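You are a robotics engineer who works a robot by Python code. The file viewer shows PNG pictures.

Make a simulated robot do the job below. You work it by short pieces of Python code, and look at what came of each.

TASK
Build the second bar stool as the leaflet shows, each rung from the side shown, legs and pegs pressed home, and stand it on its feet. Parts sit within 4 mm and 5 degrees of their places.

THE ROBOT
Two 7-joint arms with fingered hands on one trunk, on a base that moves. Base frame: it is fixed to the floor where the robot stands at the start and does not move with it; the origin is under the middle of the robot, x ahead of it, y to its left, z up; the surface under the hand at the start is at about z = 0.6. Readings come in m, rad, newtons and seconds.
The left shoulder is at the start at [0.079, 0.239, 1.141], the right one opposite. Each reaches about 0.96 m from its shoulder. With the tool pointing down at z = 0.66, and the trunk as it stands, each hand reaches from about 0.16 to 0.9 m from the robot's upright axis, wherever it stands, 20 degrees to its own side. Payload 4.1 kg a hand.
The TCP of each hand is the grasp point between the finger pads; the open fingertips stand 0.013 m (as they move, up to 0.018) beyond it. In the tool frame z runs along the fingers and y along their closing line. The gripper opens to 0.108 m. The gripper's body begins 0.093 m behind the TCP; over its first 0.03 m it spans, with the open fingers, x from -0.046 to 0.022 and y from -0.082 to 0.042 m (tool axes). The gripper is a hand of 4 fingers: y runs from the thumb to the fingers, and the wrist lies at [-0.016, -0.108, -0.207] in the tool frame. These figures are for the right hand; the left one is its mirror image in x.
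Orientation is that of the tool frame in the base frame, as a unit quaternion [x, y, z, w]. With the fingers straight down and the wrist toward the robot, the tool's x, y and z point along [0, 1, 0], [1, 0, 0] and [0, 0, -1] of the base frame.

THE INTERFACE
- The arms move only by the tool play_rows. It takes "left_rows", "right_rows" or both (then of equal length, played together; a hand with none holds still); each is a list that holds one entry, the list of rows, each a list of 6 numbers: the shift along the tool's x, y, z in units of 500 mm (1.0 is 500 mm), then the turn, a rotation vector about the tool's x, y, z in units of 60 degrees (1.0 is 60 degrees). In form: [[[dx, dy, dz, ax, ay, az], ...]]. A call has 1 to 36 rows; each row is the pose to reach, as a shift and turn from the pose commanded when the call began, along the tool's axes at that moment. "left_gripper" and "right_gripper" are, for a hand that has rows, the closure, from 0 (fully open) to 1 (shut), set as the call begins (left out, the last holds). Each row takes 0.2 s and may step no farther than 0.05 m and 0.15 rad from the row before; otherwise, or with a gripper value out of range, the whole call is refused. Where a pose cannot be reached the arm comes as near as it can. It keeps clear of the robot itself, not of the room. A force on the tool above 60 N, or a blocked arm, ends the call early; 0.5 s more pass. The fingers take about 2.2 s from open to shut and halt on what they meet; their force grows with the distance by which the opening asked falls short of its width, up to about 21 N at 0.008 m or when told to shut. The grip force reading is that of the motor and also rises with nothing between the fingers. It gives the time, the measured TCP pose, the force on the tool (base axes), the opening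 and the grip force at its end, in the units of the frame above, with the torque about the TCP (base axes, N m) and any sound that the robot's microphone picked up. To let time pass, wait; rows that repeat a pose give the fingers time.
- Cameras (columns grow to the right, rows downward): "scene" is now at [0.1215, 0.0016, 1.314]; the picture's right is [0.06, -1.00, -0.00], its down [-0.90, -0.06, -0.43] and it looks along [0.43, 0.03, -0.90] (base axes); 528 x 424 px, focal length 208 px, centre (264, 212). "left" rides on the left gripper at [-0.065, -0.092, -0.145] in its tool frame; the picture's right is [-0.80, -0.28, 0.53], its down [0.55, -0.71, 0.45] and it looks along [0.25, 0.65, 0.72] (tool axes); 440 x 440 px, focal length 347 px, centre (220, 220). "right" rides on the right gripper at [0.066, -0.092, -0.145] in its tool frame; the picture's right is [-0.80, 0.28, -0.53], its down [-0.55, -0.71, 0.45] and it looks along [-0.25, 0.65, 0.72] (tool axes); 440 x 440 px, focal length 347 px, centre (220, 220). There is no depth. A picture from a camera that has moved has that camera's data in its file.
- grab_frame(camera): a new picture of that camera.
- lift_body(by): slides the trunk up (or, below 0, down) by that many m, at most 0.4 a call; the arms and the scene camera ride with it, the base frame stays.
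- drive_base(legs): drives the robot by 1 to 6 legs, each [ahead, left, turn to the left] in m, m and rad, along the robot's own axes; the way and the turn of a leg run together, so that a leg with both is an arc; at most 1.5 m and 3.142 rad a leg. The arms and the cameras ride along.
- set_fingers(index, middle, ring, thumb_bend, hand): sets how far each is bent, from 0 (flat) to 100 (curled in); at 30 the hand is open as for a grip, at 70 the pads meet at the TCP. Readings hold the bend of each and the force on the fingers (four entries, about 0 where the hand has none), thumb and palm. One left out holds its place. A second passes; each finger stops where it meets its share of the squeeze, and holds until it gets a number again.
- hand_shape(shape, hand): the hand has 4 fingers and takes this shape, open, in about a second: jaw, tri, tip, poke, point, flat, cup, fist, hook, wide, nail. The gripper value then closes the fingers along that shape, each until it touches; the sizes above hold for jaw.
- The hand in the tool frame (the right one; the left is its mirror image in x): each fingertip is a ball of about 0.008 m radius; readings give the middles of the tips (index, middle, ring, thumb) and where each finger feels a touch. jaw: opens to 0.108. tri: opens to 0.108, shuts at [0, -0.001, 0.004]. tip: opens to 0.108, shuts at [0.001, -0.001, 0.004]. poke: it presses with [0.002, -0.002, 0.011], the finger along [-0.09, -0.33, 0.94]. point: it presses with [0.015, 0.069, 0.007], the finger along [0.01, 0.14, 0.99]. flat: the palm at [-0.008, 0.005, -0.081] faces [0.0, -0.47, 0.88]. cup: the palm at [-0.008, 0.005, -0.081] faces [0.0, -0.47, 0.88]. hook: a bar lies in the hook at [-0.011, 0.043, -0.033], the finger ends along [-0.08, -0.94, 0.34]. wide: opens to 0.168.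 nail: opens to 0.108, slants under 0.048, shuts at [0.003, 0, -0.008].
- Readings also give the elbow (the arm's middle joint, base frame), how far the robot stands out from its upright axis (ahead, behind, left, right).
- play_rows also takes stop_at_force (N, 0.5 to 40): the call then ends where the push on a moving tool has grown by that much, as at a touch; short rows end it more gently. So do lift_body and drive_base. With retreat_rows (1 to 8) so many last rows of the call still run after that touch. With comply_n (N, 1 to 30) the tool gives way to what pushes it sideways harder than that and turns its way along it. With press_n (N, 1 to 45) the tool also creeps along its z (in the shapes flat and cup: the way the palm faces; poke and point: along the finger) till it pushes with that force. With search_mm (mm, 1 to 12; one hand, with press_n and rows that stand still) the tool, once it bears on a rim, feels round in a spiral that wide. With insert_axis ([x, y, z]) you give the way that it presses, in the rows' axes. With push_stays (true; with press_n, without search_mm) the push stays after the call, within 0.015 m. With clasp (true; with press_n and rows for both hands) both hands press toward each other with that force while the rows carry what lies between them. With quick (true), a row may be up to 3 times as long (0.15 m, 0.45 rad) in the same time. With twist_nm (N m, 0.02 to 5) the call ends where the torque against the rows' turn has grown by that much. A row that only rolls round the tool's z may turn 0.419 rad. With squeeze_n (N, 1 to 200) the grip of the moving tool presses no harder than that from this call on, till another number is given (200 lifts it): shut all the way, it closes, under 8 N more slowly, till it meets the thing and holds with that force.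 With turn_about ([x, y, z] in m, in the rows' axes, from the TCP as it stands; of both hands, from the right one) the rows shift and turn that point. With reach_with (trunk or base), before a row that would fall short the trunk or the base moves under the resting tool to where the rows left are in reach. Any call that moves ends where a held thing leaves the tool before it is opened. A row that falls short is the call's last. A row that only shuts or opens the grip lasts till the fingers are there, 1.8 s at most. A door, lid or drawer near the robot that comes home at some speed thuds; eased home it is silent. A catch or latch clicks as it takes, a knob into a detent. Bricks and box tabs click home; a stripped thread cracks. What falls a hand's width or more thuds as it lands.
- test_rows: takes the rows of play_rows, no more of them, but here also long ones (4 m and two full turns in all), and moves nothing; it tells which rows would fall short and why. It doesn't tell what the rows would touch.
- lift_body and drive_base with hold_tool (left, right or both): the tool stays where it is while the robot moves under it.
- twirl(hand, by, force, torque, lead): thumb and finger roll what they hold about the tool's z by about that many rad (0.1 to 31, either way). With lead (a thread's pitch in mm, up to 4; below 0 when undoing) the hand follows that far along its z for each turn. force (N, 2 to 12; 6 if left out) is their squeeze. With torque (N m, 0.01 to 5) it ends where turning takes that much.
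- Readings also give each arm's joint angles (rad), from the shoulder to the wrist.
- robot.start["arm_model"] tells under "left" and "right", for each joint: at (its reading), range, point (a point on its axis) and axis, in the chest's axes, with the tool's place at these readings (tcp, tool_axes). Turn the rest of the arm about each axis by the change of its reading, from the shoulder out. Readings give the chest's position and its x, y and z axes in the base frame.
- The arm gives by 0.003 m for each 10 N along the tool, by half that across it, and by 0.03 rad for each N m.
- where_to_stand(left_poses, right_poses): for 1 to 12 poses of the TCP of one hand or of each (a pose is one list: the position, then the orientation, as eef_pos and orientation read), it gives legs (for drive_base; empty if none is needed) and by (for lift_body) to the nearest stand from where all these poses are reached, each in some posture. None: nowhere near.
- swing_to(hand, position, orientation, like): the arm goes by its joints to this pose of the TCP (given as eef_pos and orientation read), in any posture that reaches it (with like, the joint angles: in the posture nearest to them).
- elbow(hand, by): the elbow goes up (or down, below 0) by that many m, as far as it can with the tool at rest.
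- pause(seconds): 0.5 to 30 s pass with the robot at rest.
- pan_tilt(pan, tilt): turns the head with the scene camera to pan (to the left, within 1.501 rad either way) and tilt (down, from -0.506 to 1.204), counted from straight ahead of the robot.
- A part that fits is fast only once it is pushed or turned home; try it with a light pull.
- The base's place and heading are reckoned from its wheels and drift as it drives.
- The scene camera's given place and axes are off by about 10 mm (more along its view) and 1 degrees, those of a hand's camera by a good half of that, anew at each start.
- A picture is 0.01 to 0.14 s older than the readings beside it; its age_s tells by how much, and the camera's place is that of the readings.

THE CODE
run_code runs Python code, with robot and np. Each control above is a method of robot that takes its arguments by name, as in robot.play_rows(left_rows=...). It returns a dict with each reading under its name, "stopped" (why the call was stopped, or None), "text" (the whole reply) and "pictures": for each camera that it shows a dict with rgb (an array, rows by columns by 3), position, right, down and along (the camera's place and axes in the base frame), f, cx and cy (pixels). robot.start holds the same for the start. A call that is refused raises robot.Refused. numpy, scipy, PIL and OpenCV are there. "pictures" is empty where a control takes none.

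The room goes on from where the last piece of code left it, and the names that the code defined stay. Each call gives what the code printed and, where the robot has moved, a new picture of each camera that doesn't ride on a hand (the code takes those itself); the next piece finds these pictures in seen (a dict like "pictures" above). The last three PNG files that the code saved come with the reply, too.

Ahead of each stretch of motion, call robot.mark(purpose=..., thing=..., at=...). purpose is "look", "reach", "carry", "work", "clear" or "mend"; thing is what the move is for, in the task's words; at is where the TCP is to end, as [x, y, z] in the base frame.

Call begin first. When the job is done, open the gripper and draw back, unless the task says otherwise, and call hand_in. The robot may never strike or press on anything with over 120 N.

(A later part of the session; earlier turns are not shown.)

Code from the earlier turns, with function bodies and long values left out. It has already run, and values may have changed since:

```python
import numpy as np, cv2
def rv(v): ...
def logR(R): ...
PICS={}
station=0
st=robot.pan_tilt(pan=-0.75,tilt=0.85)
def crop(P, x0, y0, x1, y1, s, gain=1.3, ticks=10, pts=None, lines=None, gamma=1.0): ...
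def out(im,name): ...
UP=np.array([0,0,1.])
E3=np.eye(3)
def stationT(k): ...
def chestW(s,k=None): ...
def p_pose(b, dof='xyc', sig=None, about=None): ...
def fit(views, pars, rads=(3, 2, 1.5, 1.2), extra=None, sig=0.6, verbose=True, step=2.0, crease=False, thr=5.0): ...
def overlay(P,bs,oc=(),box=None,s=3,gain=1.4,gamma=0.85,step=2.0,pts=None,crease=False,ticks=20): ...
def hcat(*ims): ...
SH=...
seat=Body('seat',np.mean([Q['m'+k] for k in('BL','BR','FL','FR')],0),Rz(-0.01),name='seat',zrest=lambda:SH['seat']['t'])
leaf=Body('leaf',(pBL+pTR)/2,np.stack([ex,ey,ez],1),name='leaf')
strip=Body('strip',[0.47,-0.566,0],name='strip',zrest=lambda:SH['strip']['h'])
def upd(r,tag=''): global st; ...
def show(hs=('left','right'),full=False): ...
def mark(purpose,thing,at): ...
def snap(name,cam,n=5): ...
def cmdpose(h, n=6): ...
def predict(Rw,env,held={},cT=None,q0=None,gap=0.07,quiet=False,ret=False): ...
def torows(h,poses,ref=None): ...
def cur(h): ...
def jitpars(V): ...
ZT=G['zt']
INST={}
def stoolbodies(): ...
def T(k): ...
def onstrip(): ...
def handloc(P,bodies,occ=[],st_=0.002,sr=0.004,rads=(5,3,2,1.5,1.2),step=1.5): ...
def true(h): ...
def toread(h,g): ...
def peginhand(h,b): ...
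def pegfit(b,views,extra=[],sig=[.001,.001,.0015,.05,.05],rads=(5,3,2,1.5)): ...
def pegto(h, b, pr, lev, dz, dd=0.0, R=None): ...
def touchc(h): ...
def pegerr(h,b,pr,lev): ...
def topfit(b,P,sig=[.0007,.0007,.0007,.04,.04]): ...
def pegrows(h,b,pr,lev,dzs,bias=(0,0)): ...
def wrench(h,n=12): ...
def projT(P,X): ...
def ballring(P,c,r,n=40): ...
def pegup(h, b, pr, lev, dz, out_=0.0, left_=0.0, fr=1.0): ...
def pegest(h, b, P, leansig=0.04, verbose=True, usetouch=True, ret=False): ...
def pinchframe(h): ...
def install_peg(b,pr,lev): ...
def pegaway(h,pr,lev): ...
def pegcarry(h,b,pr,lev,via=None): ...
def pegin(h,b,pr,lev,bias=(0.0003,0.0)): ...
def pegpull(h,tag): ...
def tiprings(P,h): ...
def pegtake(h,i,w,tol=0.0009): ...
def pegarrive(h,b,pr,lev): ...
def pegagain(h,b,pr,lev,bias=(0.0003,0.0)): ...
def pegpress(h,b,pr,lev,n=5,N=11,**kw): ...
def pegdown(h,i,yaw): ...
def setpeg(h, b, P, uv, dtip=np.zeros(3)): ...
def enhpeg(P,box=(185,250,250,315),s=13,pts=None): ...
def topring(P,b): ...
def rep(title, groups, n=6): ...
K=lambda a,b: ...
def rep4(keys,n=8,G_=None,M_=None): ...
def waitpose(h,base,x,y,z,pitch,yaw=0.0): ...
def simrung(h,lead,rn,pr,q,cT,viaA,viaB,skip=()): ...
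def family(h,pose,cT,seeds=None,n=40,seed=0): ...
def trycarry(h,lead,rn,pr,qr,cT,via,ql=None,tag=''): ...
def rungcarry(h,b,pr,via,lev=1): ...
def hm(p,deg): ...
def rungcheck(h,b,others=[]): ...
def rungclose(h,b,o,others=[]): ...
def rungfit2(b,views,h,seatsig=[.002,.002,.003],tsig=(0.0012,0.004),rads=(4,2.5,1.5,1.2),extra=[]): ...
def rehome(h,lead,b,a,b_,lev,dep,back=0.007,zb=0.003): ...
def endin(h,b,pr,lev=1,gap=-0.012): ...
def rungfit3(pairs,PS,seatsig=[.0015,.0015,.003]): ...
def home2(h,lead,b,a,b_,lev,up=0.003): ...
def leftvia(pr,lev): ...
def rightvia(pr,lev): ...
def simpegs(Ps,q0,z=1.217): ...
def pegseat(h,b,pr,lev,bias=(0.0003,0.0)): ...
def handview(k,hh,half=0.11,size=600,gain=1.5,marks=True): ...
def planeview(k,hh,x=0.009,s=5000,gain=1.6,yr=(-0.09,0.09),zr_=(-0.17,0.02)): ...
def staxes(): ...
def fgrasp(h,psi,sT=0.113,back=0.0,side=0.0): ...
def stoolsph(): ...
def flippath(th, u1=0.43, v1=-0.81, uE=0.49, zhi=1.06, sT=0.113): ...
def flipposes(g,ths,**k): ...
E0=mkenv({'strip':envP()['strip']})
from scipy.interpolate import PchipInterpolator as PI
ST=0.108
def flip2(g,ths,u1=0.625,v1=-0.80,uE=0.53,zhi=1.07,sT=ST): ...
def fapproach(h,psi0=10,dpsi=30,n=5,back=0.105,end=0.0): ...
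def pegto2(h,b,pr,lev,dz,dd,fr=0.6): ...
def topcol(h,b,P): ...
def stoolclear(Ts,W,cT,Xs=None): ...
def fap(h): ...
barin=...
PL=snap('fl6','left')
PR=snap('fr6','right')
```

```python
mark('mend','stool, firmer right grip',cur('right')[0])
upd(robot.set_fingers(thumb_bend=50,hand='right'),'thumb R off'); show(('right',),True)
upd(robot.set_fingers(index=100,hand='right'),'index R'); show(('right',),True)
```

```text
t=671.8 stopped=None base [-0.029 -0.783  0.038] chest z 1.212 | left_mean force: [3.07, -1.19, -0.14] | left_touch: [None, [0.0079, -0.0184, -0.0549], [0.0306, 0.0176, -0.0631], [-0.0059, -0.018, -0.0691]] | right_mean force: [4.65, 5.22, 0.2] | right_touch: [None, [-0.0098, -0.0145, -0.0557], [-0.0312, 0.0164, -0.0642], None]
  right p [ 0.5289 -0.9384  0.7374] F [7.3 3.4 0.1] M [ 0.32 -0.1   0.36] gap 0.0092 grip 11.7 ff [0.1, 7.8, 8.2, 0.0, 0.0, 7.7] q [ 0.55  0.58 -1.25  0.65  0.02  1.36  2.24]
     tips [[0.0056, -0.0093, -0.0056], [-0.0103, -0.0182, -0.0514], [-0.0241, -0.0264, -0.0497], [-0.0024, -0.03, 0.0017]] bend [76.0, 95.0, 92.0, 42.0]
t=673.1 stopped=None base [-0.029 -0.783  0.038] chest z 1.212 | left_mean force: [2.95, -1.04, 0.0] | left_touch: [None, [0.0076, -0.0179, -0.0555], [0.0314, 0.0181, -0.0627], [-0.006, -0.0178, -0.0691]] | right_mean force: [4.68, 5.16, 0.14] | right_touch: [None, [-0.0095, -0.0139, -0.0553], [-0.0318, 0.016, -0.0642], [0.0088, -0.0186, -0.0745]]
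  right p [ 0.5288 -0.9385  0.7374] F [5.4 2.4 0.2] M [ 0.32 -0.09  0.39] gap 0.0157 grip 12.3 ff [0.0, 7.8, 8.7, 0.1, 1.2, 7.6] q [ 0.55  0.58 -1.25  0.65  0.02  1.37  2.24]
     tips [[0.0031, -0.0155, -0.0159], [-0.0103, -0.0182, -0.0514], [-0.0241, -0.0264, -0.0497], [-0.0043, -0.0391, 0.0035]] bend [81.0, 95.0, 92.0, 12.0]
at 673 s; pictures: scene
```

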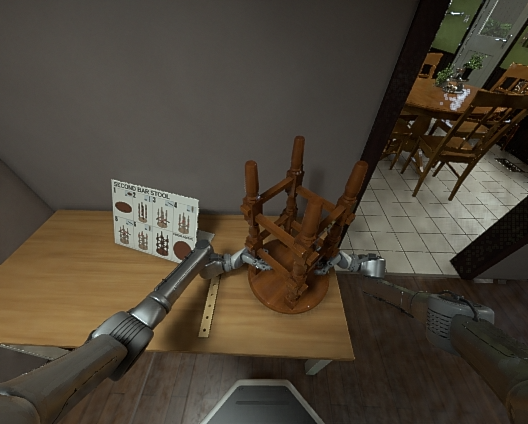

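```python
upd(robot.set_fingers(thumb_bend=100,hand='right'),'thumb R'); show(('right',),True)
upd(robot.pause(seconds=0.8),'settle'); show(('left','right'),True)
for hh in ('left','right'):
    c_=cmdpose(hh); print(hh,'cmd-meas',(c_[0]-cur(hh)[0]).round(4),(cur(hh)[1]@logR(cur(hh)[1].T@c_[1])).round(4))
```

```text
t=674.0 stopped=None base [-0.029 -0.783  0.038] chest z 1.212 | left_mean force: [3.28, -1.43, 0.03] | left_touch: [None, [0.0077, -0.018, -0.0551], [0.031, 0.0181, -0.0627], [-0.006, -0.018, -0.0688]] | right_mean force: [4.92, 4.94, -0.23] | right_touch: [None, [-0.0101, -0.0133, -0.0555], [-0.0303, 0.0152, -0.0653], None]
  right p [ 0.5289 -0.9384  0.7374] F [ 7.7  3.4 -0.2] M [ 0.28 -0.12  0.38] gap 0.0294 grip 11.8 ff [0.1, 7.6, 8.1, 0.1, 0.0, 7.9] q [ 0.55  0.58 -1.25  0.65  0.02  1.36  2.24]
     tips [[0.004, -0.0189, -0.025], [-0.0103, -0.0182, -0.0514], [-0.0241, -0.0264, -0.0497], [-0.0059, -0.0515, 0.0022]] bend [84.0, 95.0, 92.0, 11.0]
t=674.8 stopped=None base [-0.029 -0.783  0.038] chest z 1.212 | left_mean force: [2.83, -1.19, 0.19] | left_touch: [None, [0.0082, -0.0182, -0.0539], [0.0318, 0.018, -0.0629], [-0.0061, -0.0172, -0.069]] | right_mean force: [4.6, 4.87, 0.11] | right_touch: [None, [-0.0098, -0.0142, -0.0558], [-0.0311, 0.0164, -0.0645], None]
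  left p [ 0.5217 -0.7972  0.7385] F [ 2.2 -3.1  0. ] M [-0.56 -0.49 -0.05] gap 0.0037 grip 34.4 ff [0.0, 11.2, 19.8, 0.0, 26.8, 10.2] q [ 0.42  0.25 -0.44  1.07  2.13 -1.05 -0.28]
     tips [[-0.0062, -0.0133, -0.0136], [0.0104, -0.0147, -0.0504], [0.0253, -0.0253, -0.0483], [0.0001, -0.0176, 0.0031]] bend [80.0, 94.0, 91.0, 15.0]
  right p [ 0.5289 -0.9384  0.7374] F [7.  2.4 0.1] M [ 0.34 -0.15  0.38] gap 0.0294 grip 11.6 ff [0.0, 7.8, 8.2, 0.0, 0.0, 7.7] q [ 0.55  0.58 -1.25  0.65  0.02  1.36  2.24]
     tips [[0.004, -0.0189, -0.025], [-0.0103, -0.0182, -0.0514], [-0.0241, -0.0264, -0.0497], [-0.0059, -0.0515, 0.0022]] bend [84.0, 95.0, 92.0, 11.0]
left cmd-meas [-0.0007  0.0003 -0.0008] [0.0148 0.0129 0.0038]
right cmd-meas [-0.0008 -0.0035 -0.0007] [-0.0085 -0.0022 -0.0134]
at 675 s; pictures: scene
```

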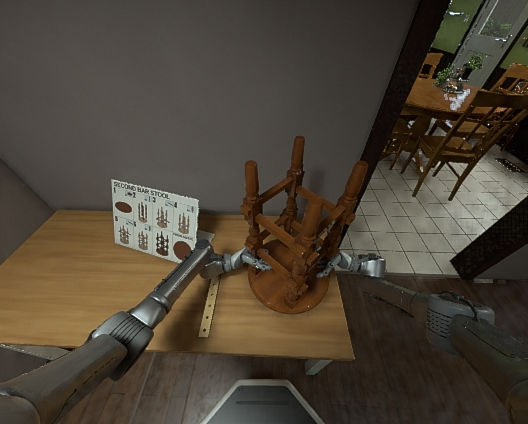

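```python
print(st['text'][st['text'].find('right_eef'):][:900])
upd(robot.set_fingers(thumb_bend=100,hand='right'),'thumb R'); show(('right',),True)
upd(robot.pause(seconds=0.8),'settle'); show(('right',),True)
PR=snap('fr7','right'); out(hcat(np.array(crop(PICS['fr6'],200,120,440,440,3,gain=1.6)),np.array(crop(PR,200,120,440,440,3,gain=1.6))),'a.png')
```

```text
right_eef_pos: [0.877, -0.623, 0.7374]
right_orientation: [-0.208, -0.672, -0.216, 0.678]
right_ft_force: [5.3, 5.1, 0.1]
right_mean force: [4.6, 4.87, 0.11]
right_moment: [0.37, 0.01, 0.38]
right_finger_gap: 0.0294
right_gripper_force: 11.6
right_shape: fingers
right_bend: [84.0, 95.0, 92.0, 11.0]
right_finger forces: [0.0, 7.8, 8.2, 0.0, 0.0, 7.7]
right_fingertips: [[0.004, -0.0189, -0.025], [-0.0103, -0.0182, -0.0514], [-0.0241, -0.0264, -0.0497], [-0.0059, -0.0515, 0.0022]]
right_touch: [-, [-0.0098, -0.0142, -0.0558], [-0.0311, 0.0164, -0.0645], -]
right_joint angles: [0.546, 0.578, -1.255, 0.648, 0.017, 1.365, 2.244]
right_elbow: [0.7466, -0.9497, 0.9368]
trunk travel left (down, up): [-0.72, 0.22]
robot x, y, heading: [0.3061, -0.7202, 0.479]
stands out: [0.634, 0.289, 0.385, 0.477]
chest position: [0.3148, -0.7205, 1.2124]
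chest axes: [[0.8874, 0.4609, -0.0051], [-0.4609, 0.8874,
t=676.1 stopped=None base [-0.029 -0.783  0.038] chest z 1.212 | left_mean force: [3.28, -0.88, 0.12] | left_touch: [None, [0.0082, -0.0184, -0.0559], [0.0308, 0.0177, -0.0633], [-0.0058, -0.018, -0.0694]] | right_mean force: [4.28, 4.53, 0.15] | right_touch: [None, [-0.0076, -0.0177, -0.0556], [-0.031, 0.0168, -0.0639], [0.0062, -0.0175, -0.0717]]
  right p [ 0.5279 -0.9394  0.7372] F [2.4 1.2 0.4] M [ 0.61 -0.52 -0.01] gap 0.021 grip 39.7 ff [0.1, 12.9, 17.5, 0.0, 29.9, 19.2] q [ 0.54  0.58 -1.25  0.65  0.02  1.36  2.23]
     tips [[0.0043, -0.0159, -0.0327], [-0.0094, -0.0157, -0.0515], [-0.0241, -0.0275, -0.0476], [0.0002, -0.0176, 0.0026]] bend [87.0, 95.0, 91.0, 29.0]
t=676.9 stopped=None base [-0.029 -0.783  0.038] chest z 1.212 | left_mean force: [3.46, -0.5, 0.02] | left_touch: [None, [0.0084, -0.0183, -0.0555], [0.0313, 0.0184, -0.0633], [-0.0063, -0.0183, -0.0686]] | right_mean force: [1.41, 1.79, 0.06] | right_touch: [None, [-0.008, -0.0171, -0.0559], [-0.0313, 0.0169, -0.063], [0.0073, -0.0181, -0.0707]]
  right p [ 0.5279 -0.9395  0.7372] F [ 1.6  2.2 -0.2] M [ 0.65 -0.53 -0.06] gap 0.021 grip 48.3 ff [0.0, 15.9, 20.7, 0.0, 37.1, 22.2] q [ 0.54  0.58 -1.24  0.65  0.02  1.36  2.23]
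     tips [[0.0046, -0.0136, -0.0344], [-0.0089, -0.0146, -0.0522], [-0.0247, -0.0268, -0.0486], [0.0004, -0.0149, 0.0016]] bend [87.0, 95.0, 91.0, 22.0]
at 677 s; pictures: scene, a.png
```

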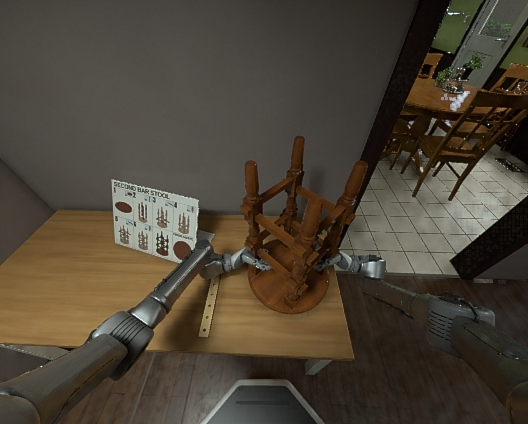

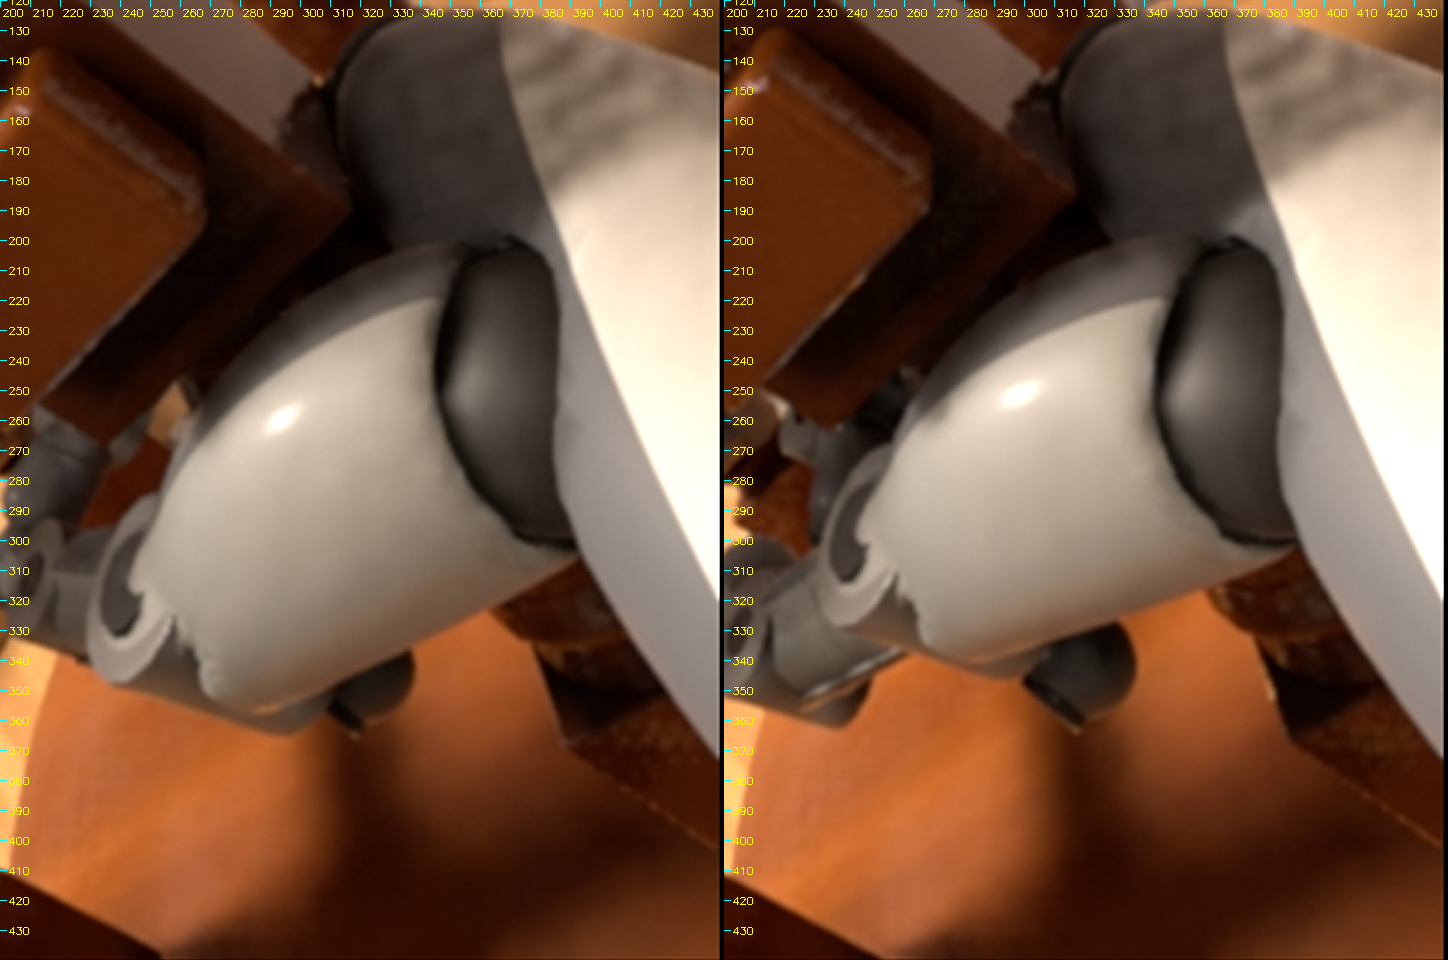

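```python
t_=robot.test_rows(left_rows=[[[0.02,0,0,0,0,0]]]); print(t_['text'][:600])
CMD0={hh:cmdpose(hh,8) for hh in ('left','right')}
for hh in CMD0:
    c2=cmdpose(hh,4); print(hh,(CMD0[hh][0]-cur(hh)[0]).round(4),logR(cur(hh)[1].T@CMD0[hh][1]).round(4),'| repeat',(c2[0]-CMD0[hh][0]).round(4),logR(c2[1].T@CMD0[hh][1]).round(4))
```

```text
every row is in reach
left fingertips at the last pose, as now bent (base frame): [[0.796, -0.485, 0.734], [0.794, -0.447, 0.718], [0.784, -0.45, 0.703], [0.792, -0.501, 0.728]]
left [-0.0006  0.0004 -0.0008] [-0.0022  0.0084 -0.0189] | repeat [ 0.0001 -0.0003 -0.0001] [ 0.0023 -0.0014  0.0004]
right [-0.0001 -0.0019 -0.001 ] [ 0.0006 -0.012   0.0203] | repeat [-0.     -0.0001 -0.0001] [-0.0007  0.0006  0.0001]
at 677 s; pictures: scene
```

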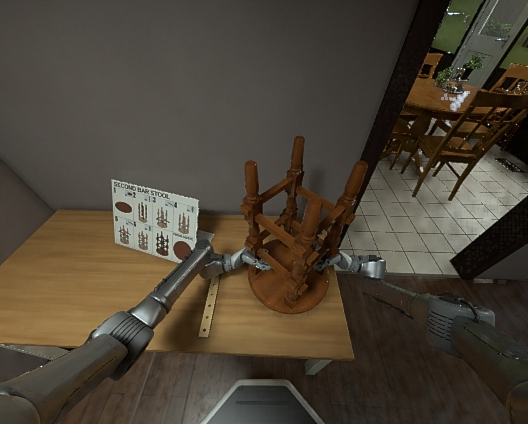

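```python
CMD0={hh:cmdpose(hh,24) for hh in ('left','right')}; CMD=dict(CMD0)
MEAS0={hh:cur(hh) for hh in CMD0}
def playc(Rw,tag='',testonly=False,**kw):
    a={hh+'_rows':[torows(hh,Rw[hh],CMD[hh])] for hh in Rw}
    if testonly: t=robot.test_rows(**a); print('  test:',t['text'].split('\n')[0][:400]); return t['text'].startswith('every row')
    upd(robot.play_rows(**a,**kw),tag)
    for hh in Rw: CMD[hh]=cmdpose(hh,24) if st['stopped'] else Rw[hh][-1]
def rigidrows(Ts): return {hh:[(t+R@CMD0[hh][0],R@CMD0[hh][1]) for t,R in Ts] for hh in CMD0}
def loadnow():
    F={hh:np.array(st[hh+'_ft_force']) for hh in CMD0}; Q=stationT(station)[1]; Ft=sum(Q@F[hh] for hh in F); c=0.5*(cur('left')[0]+cur('right')[0])
    Mt=sum(Q@np.array(st[hh+'_moment'])+np.cross(cur(hh)[0]-c,Q@F[hh]) for hh in F); print('  total F',Ft.round(1),'M about the TCP middle',Mt.round(2),'squeeze along v %.1f'%(0.5*((Q@F['left'])[1]-(Q@F['right'])[1]))); return Ft,Mt,c
Rw=rigidrows([(UP*z,E3) for z in (0.003,0.007,0.012,0.018,0.023,0.027,0.028)])
mark('carry','stool',cur('left')[0]+UP*0.028); playc(Rw,'lift stool'); show(('left','right'),True); loadnow()
PL=snap('fl8','left'); PR=snap('fr8','right'); PS=snap('fs8','scene')
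out(hcat(np.array(crop(PICS['fl6'],0,0,440,440,2,gain=1.4)),np.array(crop(PL,0,0,440,440,2,gain=1.4))),'a.png')
out(crop(PS,170,110,410,350,4,gain=1.3),'b.png')
```

```text
t=678.9 stopped=None base [-0.029 -0.783  0.038] chest z 1.212 | left_touch: [[-0.013, 0.0261, -0.0712], [0.0096, -0.0164, -0.0539], [0.0317, 0.0172, -0.0621], [-0.0035, -0.0173, -0.0672]] | right_touch: [[0.0196, 0.0275, -0.0803], [-0.0084, -0.0157, -0.0546], [-0.0309, 0.0159, -0.0633], [0.0035, -0.0181, -0.0685]] | left joints allow a turn about the tool's z of: [0.524, -2.269] | right joints allow a turn about the tool's z of: [1.047, -0.349]
  left p [ 0.5202 -0.7985  0.7651] F [  0.7  -2.5 -16.9] M [-1.4   0.56  0.01] gap 0.0035 grip 28.6 ff [7.4, 12.4, 11.7, 0.1, 17.5, 8.9] q [ 0.39  0.29 -0.46  1.21  2.13 -1.   -0.16]
     tips [[-0.0062, -0.0133, -0.0136], [0.0114, -0.0159, -0.0519], [0.0248, -0.0269, -0.0477], [0.0001, -0.0176, 0.0031]] bend [80.0, 94.0, 91.0, 13.0]
  right p [ 0.5266 -0.9409  0.765 ] F [ -0.6   2.6 -16.1] M [ 1.4   0.59 -0.01] gap 0.0219 grip 37.8 ff [0.7, 19.7, 12.7, 0.0, 24.0, 18.4] q [ 0.52  0.66 -1.2   0.84  0.01  1.28  2.28]
     tips [[0.0052, -0.0124, -0.0345], [-0.0089, -0.0146, -0.0522], [-0.025, -0.0268, -0.0488], [0.0007, -0.0111, 0.0017]] bend [87.0, 95.0, 92.0, 77.0]
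  total F [  0.1   0.  -33. ] M about the TCP middle [-0.07  1.15 -0.07] squeeze along v -2.6
at 679 s; pictures: scene, a.png, b.png
```

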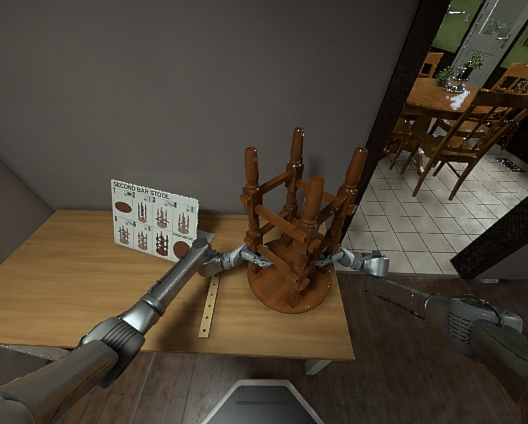

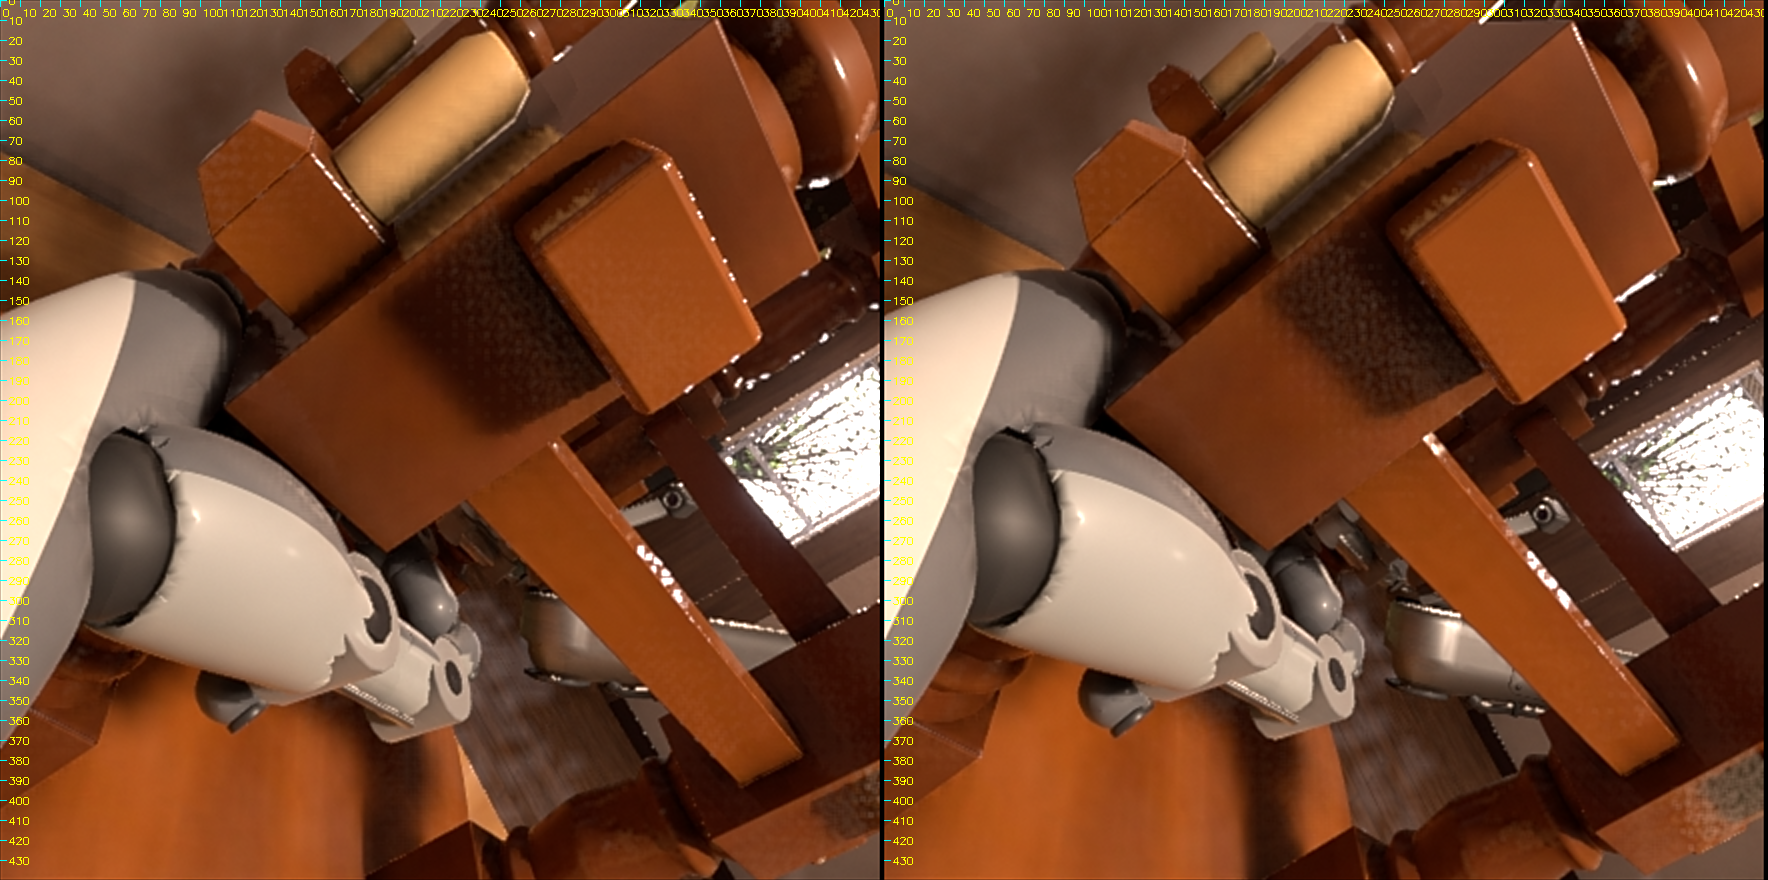

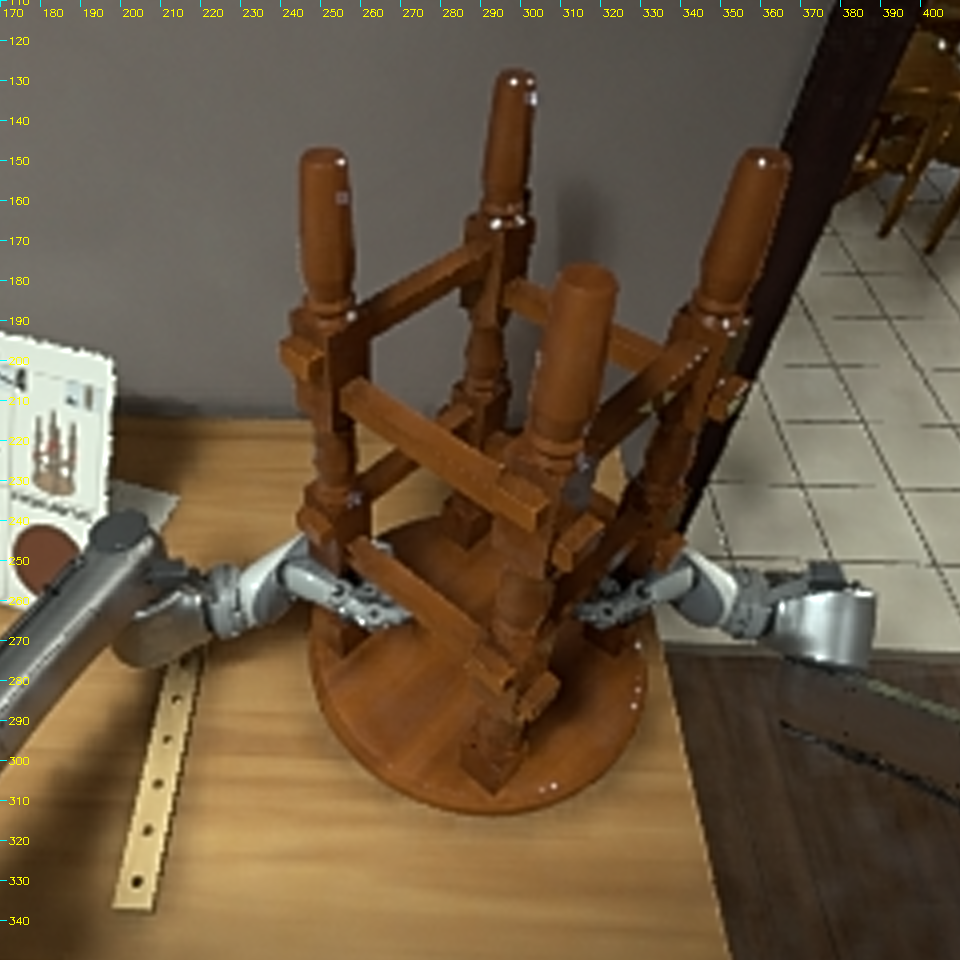

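```python
c0_,eu_,ev_,_,_=staxes(); c0_=c0_+UP*ST
def flipT(d,u1=0.622,v1=-0.805,uE=0.53,zhi=1.085):
    c=c0_; d=np.asarray(d,float)
    u=PI([0,15,55,115,150,180],[c[0],c[0]+0.005,u1,u1,0.5*(u1+uE),uE])(d)
    v=PI([0,25,70,180],[c[1],c[1]+0.01,v1,v1])(d)
    z=PI([0,4,15,45,90,130,158,180],[c[2]+0.028,c[2]+0.06,c[2]+0.115,c[2]+0.20,1.02,zhi-0.01,zhi,zhi-0.02])(d)
    Ts=[]
    for k in range(len(d)):
        Rr=rv(-ev_*np.radians(d[k])); Ts.append((np.array([u[k],v[k],z[k]])-Rr@c,Rr))
    return Ts
def fliprows(Ts,sq):
    Rw=rigidrows(Ts); sq=np.broadcast_to(sq,(len(Ts),))
    return {hh:[(p+ev_*s*(1 if hh=='right' else -1),R) for (p,R),s in zip(Rw[hh],sq)] for hh in Rw}
def ease(a,b,n,k=3):
    w=np.minimum(1,np.minimum(np.arange(1,n+1),np.arange(n,0,-1))/(k+1.0)); return a+(b-a)*np.cumsum(w)/w.sum()
d1=ease(0,50,16); d2=ease(50,180,33); print(d1.round(1),d2.round(1))
T1,T2=flipT(d1),flipT(d2)
R1_=fliprows(T1,np.minimum(1,np.arange(1,17)/5)*0.002); R2_=fliprows(T2,0.002)
Rall={hh:R1_[hh]+R2_[hh] for hh in R1_}
for hh in Rall:
    P_=np.array([CMD[hh][0]]+[p for p,_ in Rall[hh]]); print(hh,'max step',np.linalg.norm(np.diff(P_,axis=0),axis=1).max().round(3))
cT=chestW(st); qe,W=predict(Rall,E0,{},cT,None,0.01,False,True); stoolclear(T1+T2,W,cT)
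sub_={hh:Rall[hh][1::2]+[Rall[hh][-1]] for hh in Rall}
ok=playc(sub_,testonly=True) and playc(R1_,testonly=True); print(ok)
```

```text
[ 1.   2.9  5.8  9.6 13.5 17.3 21.2 25.  28.8 32.7 36.5 40.4 44.2 47.1 49.  50. ] [ 51.1  53.2  56.5  60.8  65.2  69.5  73.8  78.2  82.5  86.8  91.2  95.5  99.8 104.2 108.5 112.8 117.2 121.5 125.8 130.2 134.5 138.8 143.2 147.5
 151.8 156.2 160.5 164.8 169.2 173.5 176.8 178.9 180. ]
left max step 0.019
right max step 0.019
  left rows 49 err 0.000/0.00 margin 0.54 qend [ 0.52  0.32  0.    1.89  1.92 -1.47 -2.35] leaf:wr@17=0.057
  right rows 49 err 0.000/0.00 margin 0.70 qend [ 0.56  0.76 -0.47  1.53 -0.7   1.27  0.15] 
  stool: bwall@16=0.065 table@0=0.032 leaf@19=0.122 strip@48=0.090 chest@30=0.075 head@23=0.176 left:l7@5=0.021 right:l7@4=0.020
  test: every row is in reach
  test: every row is in reach
True
at 679 s; pictures: scene
```

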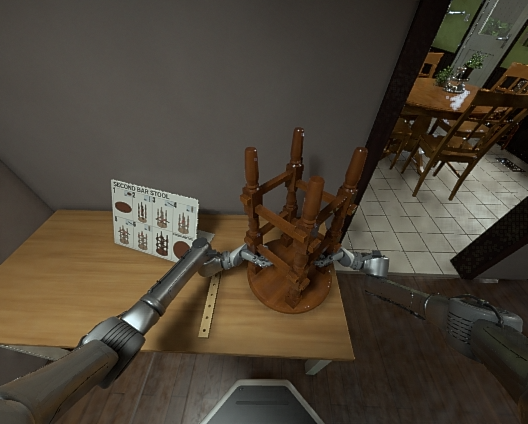

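```python
mark('carry','stool turned onto its feet',R2_['left'][-1][0]); playc(R1_,'flip 1'); show(('left','right'),True); Ft,Mt,c=loadnow()
print('CoM u by moment',(c[0]+Mt[1]/-Ft[2]).round(4),'planned axis u',(T1[-1][0]+T1[-1][1]@c0_).round(4))
PL=snap('fl9','left'); PR=snap('fr9','right'); PS=snap('fs9','scene')
out(hcat(np.array(crop(PICS['fl8'],0,0,440,440,2,gain=1.4)),np.array(crop(PL,0,0,440,440,2,gain=1.4))),'a.png')
out(hcat(np.array(crop(PICS['fr8'],0,0,440,440,2,gain=1.4)),np.array(crop(PR,0,0,440,440,2,gain=1.4))),'b.png')
```

```text
t=682.6 stopped=None base [-0.029 -0.783  0.038] chest z 1.213 | left_touch: [[-0.013, 0.0261, -0.0721], [0.0087, -0.0172, -0.0538], [0.0315, 0.0174, -0.0616], [-0.0065, -0.0179, -0.0683]] | right_touch: [[0.0201, 0.0273, -0.0809], [-0.0091, -0.0162, -0.0551], [-0.0308, 0.0169, -0.0614], [0.006, -0.0168, -0.0701]] | left joints allow a turn about the tool's z of: [1.047, -3.665] | right joints allow a turn about the tool's z of: [1.745, -0.698]
  left p [ 0.5978 -0.7536  0.924 ] F [  0.1   2.1 -17. ] M [-1.59  0.28 -0.4 ] gap 0.0038 grip 33.7 ff [6.5, 14.8, 11.1, 0.0, 27.8, 6.5] q [ 0.54  0.36 -0.25  1.4   2.1  -1.1  -0.67]
     tips [[-0.0062, -0.0133, -0.0136], [0.0121, -0.016, -0.0498], [0.0248, -0.0269, -0.0477], [0.0001, -0.0176, 0.0031]] bend [80.0, 94.0, 91.0, 13.0]
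  right p [ 0.6034 -0.8959  0.924 ] F [ -0.2  -2.3 -16.3] M [1.65 0.14 0.44] gap 0.0244 grip 43.0 ff [0.5, 21.2, 15.6, 0.1, 33.8, 14.1] q [ 0.65  0.72 -0.94  1.09 -0.15  1.18  1.77]
     tips [[0.0052, -0.0121, -0.037], [-0.0097, -0.0155, -0.0511], [-0.0254, -0.026, -0.0488], [0.0007, -0.0111, 0.0017]] bend [88.0, 94.0, 91.0, 77.0]
  total F [ -0.1  -0.3 -33.3] M about the TCP middle [0.   0.42 0.01] squeeze along v 2.2
CoM u by moment 0.6131 planned axis u [ 0.6197 -0.8243  0.9495]
at 683 s; pictures: scene, a.png, b.png
```

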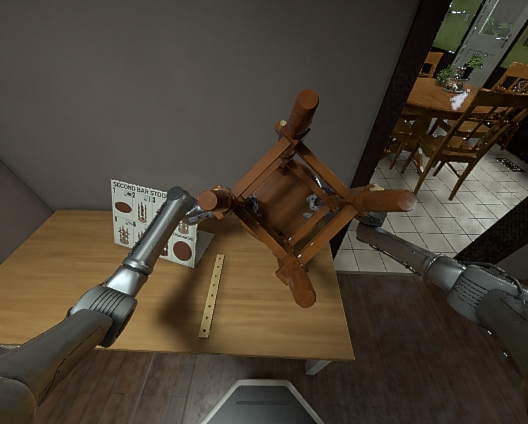

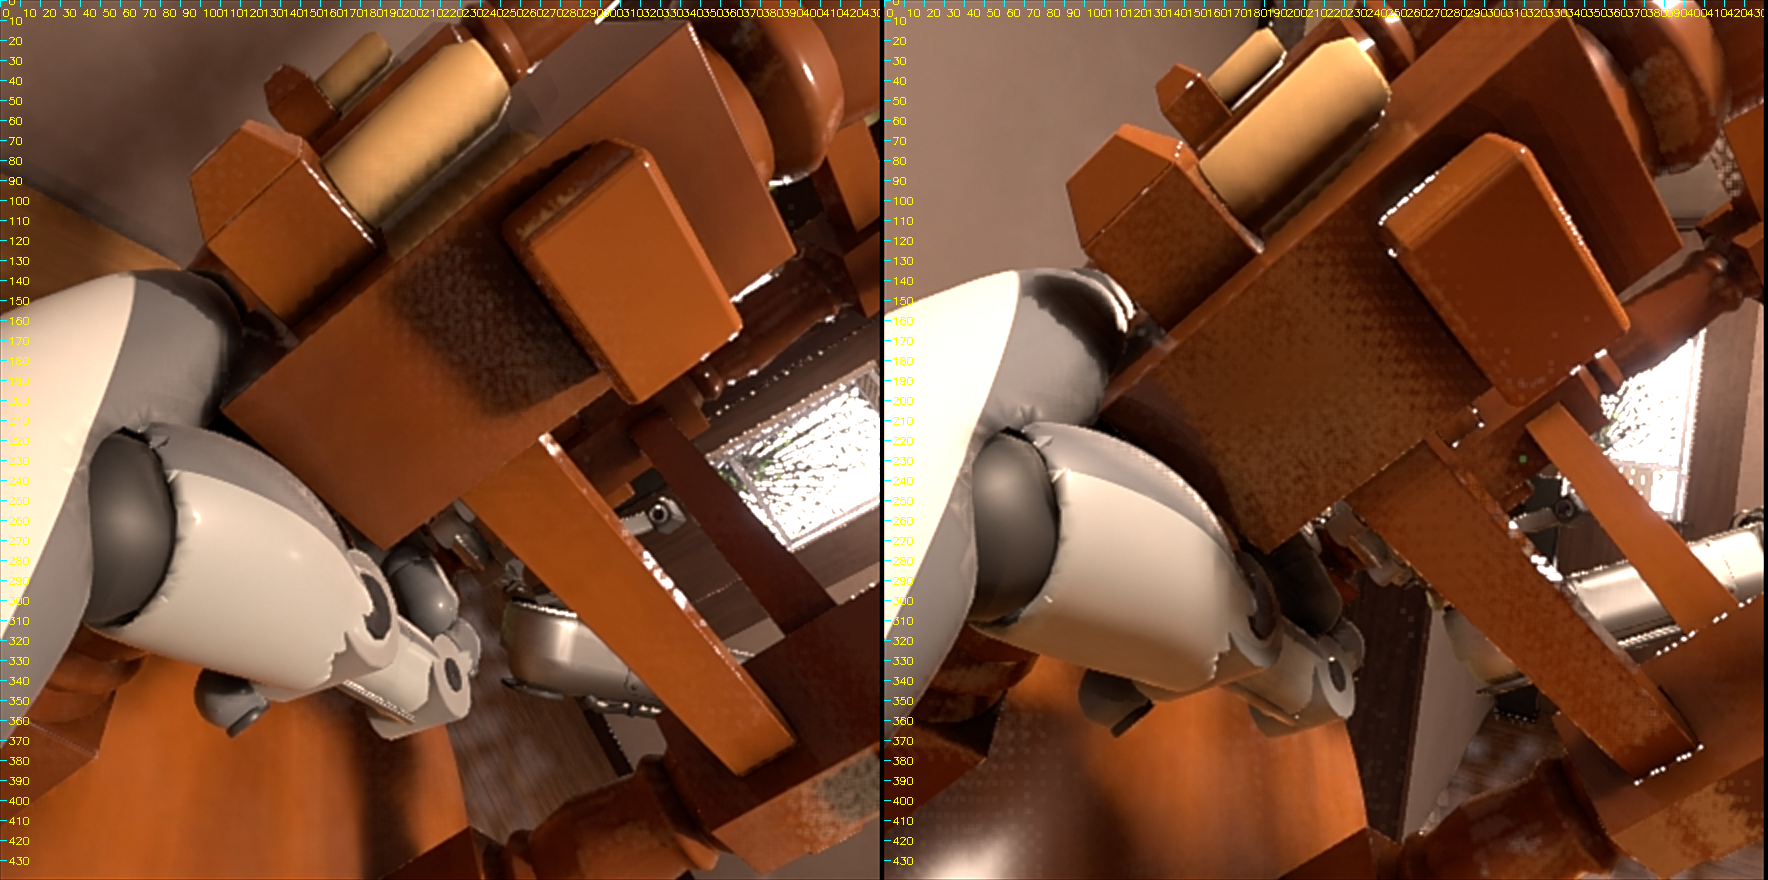

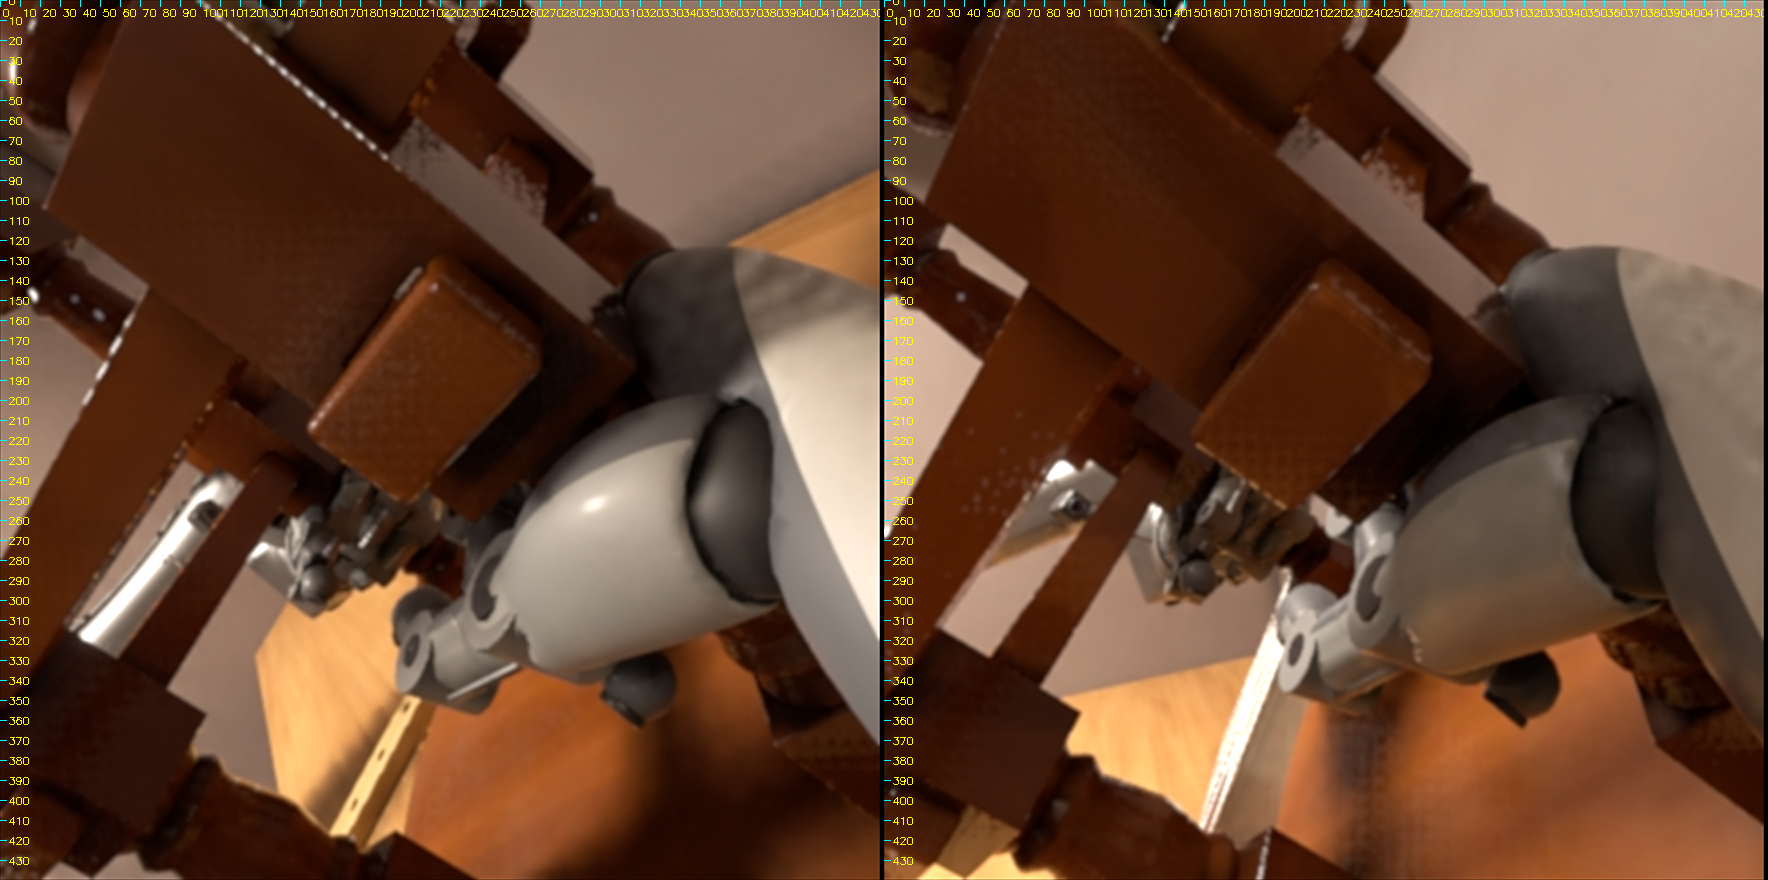

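```python
cT=chestW(st); qe,W=predict(R2_,E0,{},cT,None,0.01,False,True); stoolclear(T2,W,cT)
if playc(R2_,testonly=True):
    mark('carry','stool turned onto its feet',R2_['left'][-1][0]); playc(R2_,'flip 2'); show(('left','right'),True); Ft,Mt,c=loadnow()
    PL=snap('fl10','left'); PR=snap('fr10','right'); PS=snap('fs10','scene',3)
    out(hcat(np.array(crop(PL,0,0,440,440,2,gain=1.4)),np.array(crop(PR,0,0,440,440,2,gain=1.4))),'a.png')
```

```text
left rows 33 err 0.000/0.00 margin 0.54 qend [ 0.52  0.32  0.    1.9   1.92 -1.46 -2.35] leaf:wr@1=0.057
  right rows 33 err 0.000/0.00 margin 0.70 qend [ 0.56  0.76 -0.47  1.53 -0.7   1.28  0.15] 
  stool: bwall@0=0.065 table@28=0.066 leaf@3=0.122 strip@32=0.090 chest@14=0.073 head@7=0.175 left:l7@0=0.021 right:l7@31=0.020
  test: every row is in reach
t=689.9 stopped=None base [-0.029 -0.783  0.038] chest z 1.213 | left_touch: [None, [0.0084, -0.0179, -0.0538], [0.0306, 0.0166, -0.0614], [-0.0038, -0.0178, -0.0664]] | right_touch: [None, [-0.0079, -0.0167, -0.0536], [-0.0311, 0.0161, -0.0616], [0.0038, -0.0181, -0.0678]] | left joints allow a turn about the tool's z of: [5.585, -2.094] | right joints allow a turn about the tool's z of: [4.887, -5.585]
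  left p [ 0.5619 -0.7332  1.0645] F [ -1.    2.5 -15.4] M [-0.58 -0.57 -0.18] gap 0.0049 grip 32.0 ff [0.1, 17.1, 10.6, 0.1, 24.5, 11.3] q [ 0.52  0.32  0.01  1.91  1.9  -1.48 -2.36]
     tips [[-0.0069, -0.0091, -0.0184], [0.0114, -0.015, -0.0502], [0.0248, -0.0269, -0.0477], [-0.0005, -0.0113, 0.0008]] bend [80.0, 94.0, 91.0, 79.0]
  right p [ 0.5649 -0.8775  1.0679] F [  0.1  -1.8 -17.5] M [ 0.55 -0.5   0.2 ] gap 0.0248 grip 45.5 ff [0.3, 25.4, 14.1, 0.0, 31.0, 20.0] q [ 0.56  0.78 -0.48  1.55 -0.71  1.26  0.14]
     tips [[0.0052, -0.0121, -0.037], [-0.0097, -0.0155, -0.0511], [-0.0254, -0.026, -0.0488], [0.0013, -0.0115, 0.0017]] bend [88.0, 94.0, 91.0, 78.0]
  total F [ -0.9   0.7 -32.9] M about the TCP middle [ 0.13 -1.06  0.1 ] squeeze along v 2.2
at 690 s; pictures: scene, a.png
```

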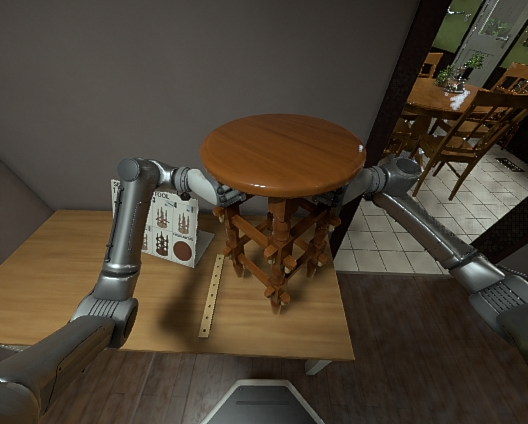

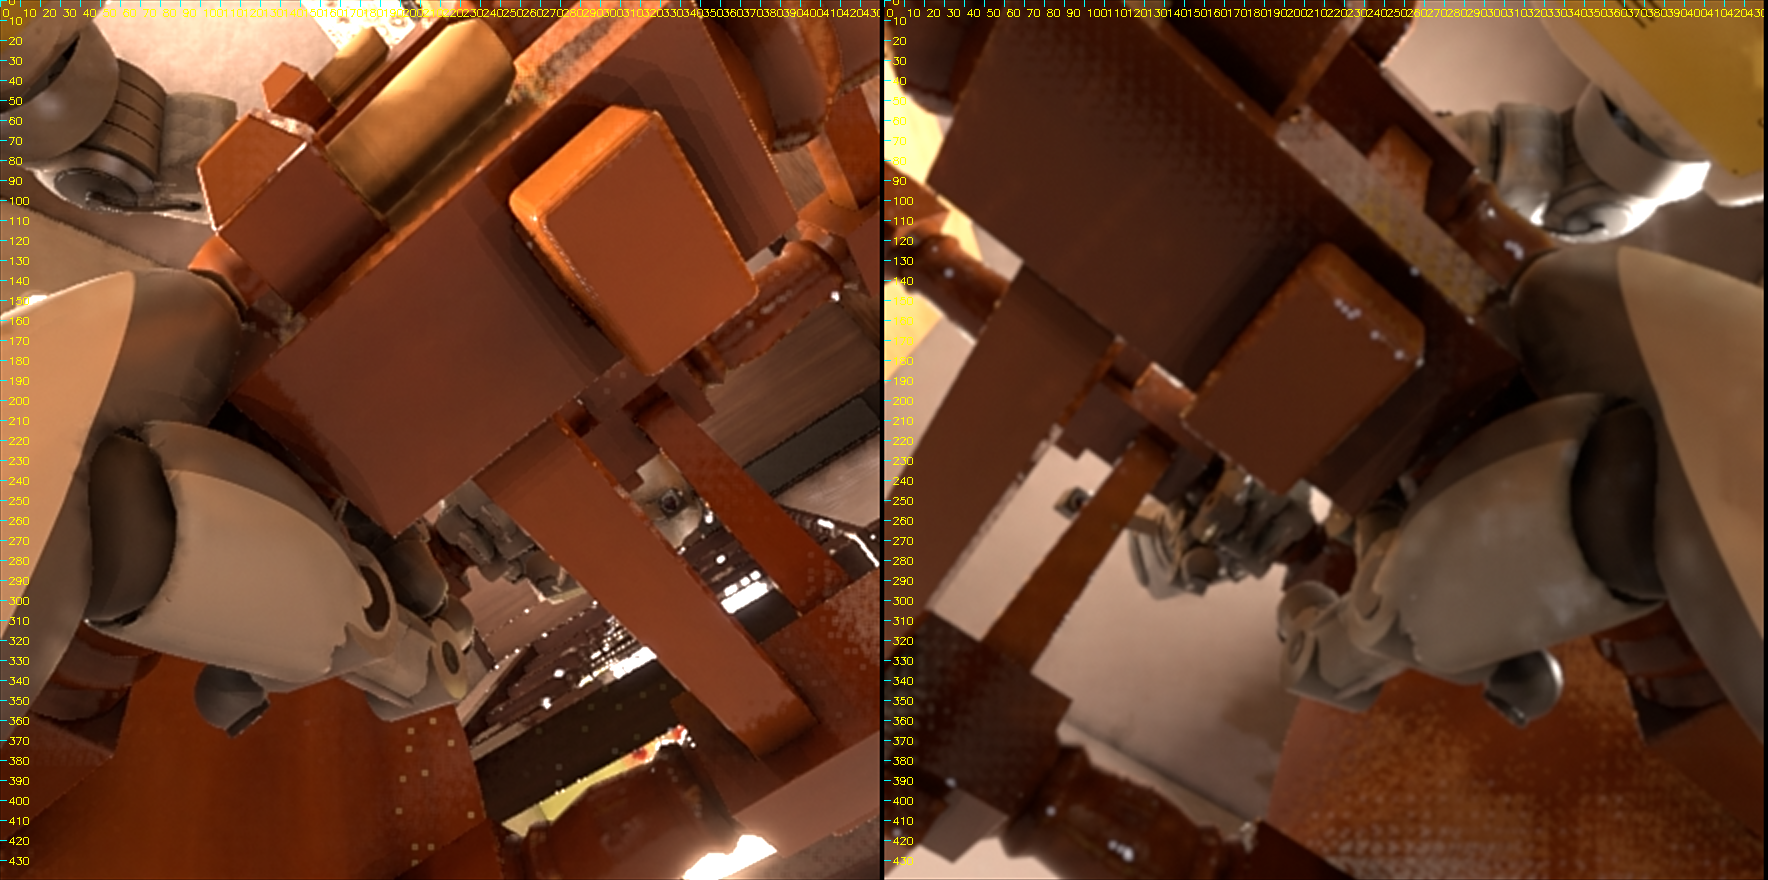

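```python
print(seat.parent,seat.zrest,seat.t)
SEAT0=(seat.t.copy(),seat.R.copy(),seat.zrest); SP0=seat.pose(); XS0=stoolsph()
FEET0={k:INST[k].pose()[0]+UP*SH['leg']['H'] for k in ('FL','BL','FR','BR')}
```

```text
None <function <lambda> at 0x7f01a74dc180> [ 0.5562 -0.8681  0.6324]
at 690 s; pictures: none, as the robot has not moved
```

```python
tF,RF=T2[-1]; seat.zrest=None; seat.t=tF+RF@SP0[0]; seat.R=RF@SP0[1]
ctr=tF+RF@c0_
V=[(PS,stoolbodies(),[leaf]),(PL,stoolbodies(),[]),(PR,stoolbodies(),[])]
try:
    fit(V[:1],[p_pose(seat,'xyzabc',about=ctr)],rads=(6,4,3,2,1.5),crease=False)
except Exception as e:
    print('err',e); fit(V[:1],[p_pose(seat,'xyzabc')],rads=(6,4,3,2,1.5),crease=False)
def stoolstate():
    p,R=seat.pose(); F={k:INST[k].pose()[0]+INST[k].pose()[1][:,2]*SH['leg']['H'] for k in ('FL','BL','FR','BR')}
    print('seat',p.round(4),'down axis',R[:,2].round(4),{k:(v-[0,0,ZT]).round(4) for k,v in F.items()}); return F
stoolstate()
fit(V,[p_pose(seat,'xyzabc')]+jitpars(V),rads=(8,5,3,2,1.5),crease=True,thr=3.0); FT=stoolstate()
out(overlay(PS,stoolbodies()+[strip],box=(170,100,400,340),s=4,step=2,gain=1.3),'a.png')
out(hcat(overlay(PL,stoolbodies(),s=2,crease=True,step=3,gain=1.4),overlay(PR,stoolbodies(),s=2,crease=True,step=3,gain=1.4)),'b.png')
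```

```text
fs10 n=968 med=0.24
   seat:xyzabc [-50.6  -5.5  53.7 -11.9  55.5  -6.8] +- [0.6 1.  0.6 0.6 0.6 1. ]
seat [ 0.5385 -0.8047  1.1703] down axis [-0.0555 -0.0117 -0.9984] {'FL': array([ 0.6419, -0.8066,  0.0625]), 'BL': array([ 0.5066, -0.6792,  0.0685]), 'FR': array([ 0.5147, -0.9421,  0.0712]), 'BR': array([ 0.3794, -0.8146,  0.0772])}
fs10 n=1282 med=0.24 | fl10 n=1732 med=0.55 | fr10 n=1430 med=0.58
   seat:xyzabc [-0.8 -0.5  1.2 -0.2 -0.9  0.2] +- [0.3 0.4 0.4 0.8 0.8 1. ]
seat [ 0.5377 -0.8052  1.1715] down axis [-0.0546 -0.0119 -0.9984] {'FL': array([ 0.6416, -0.8072,  0.0638]), 'BL': array([ 0.5062, -0.6798,  0.0697]), 'FR': array([ 0.5144, -0.9426,  0.0724]), 'BR': array([ 0.3791, -0.8152,  0.0783])}
at 690 s; pictures: a.png, b.png
```

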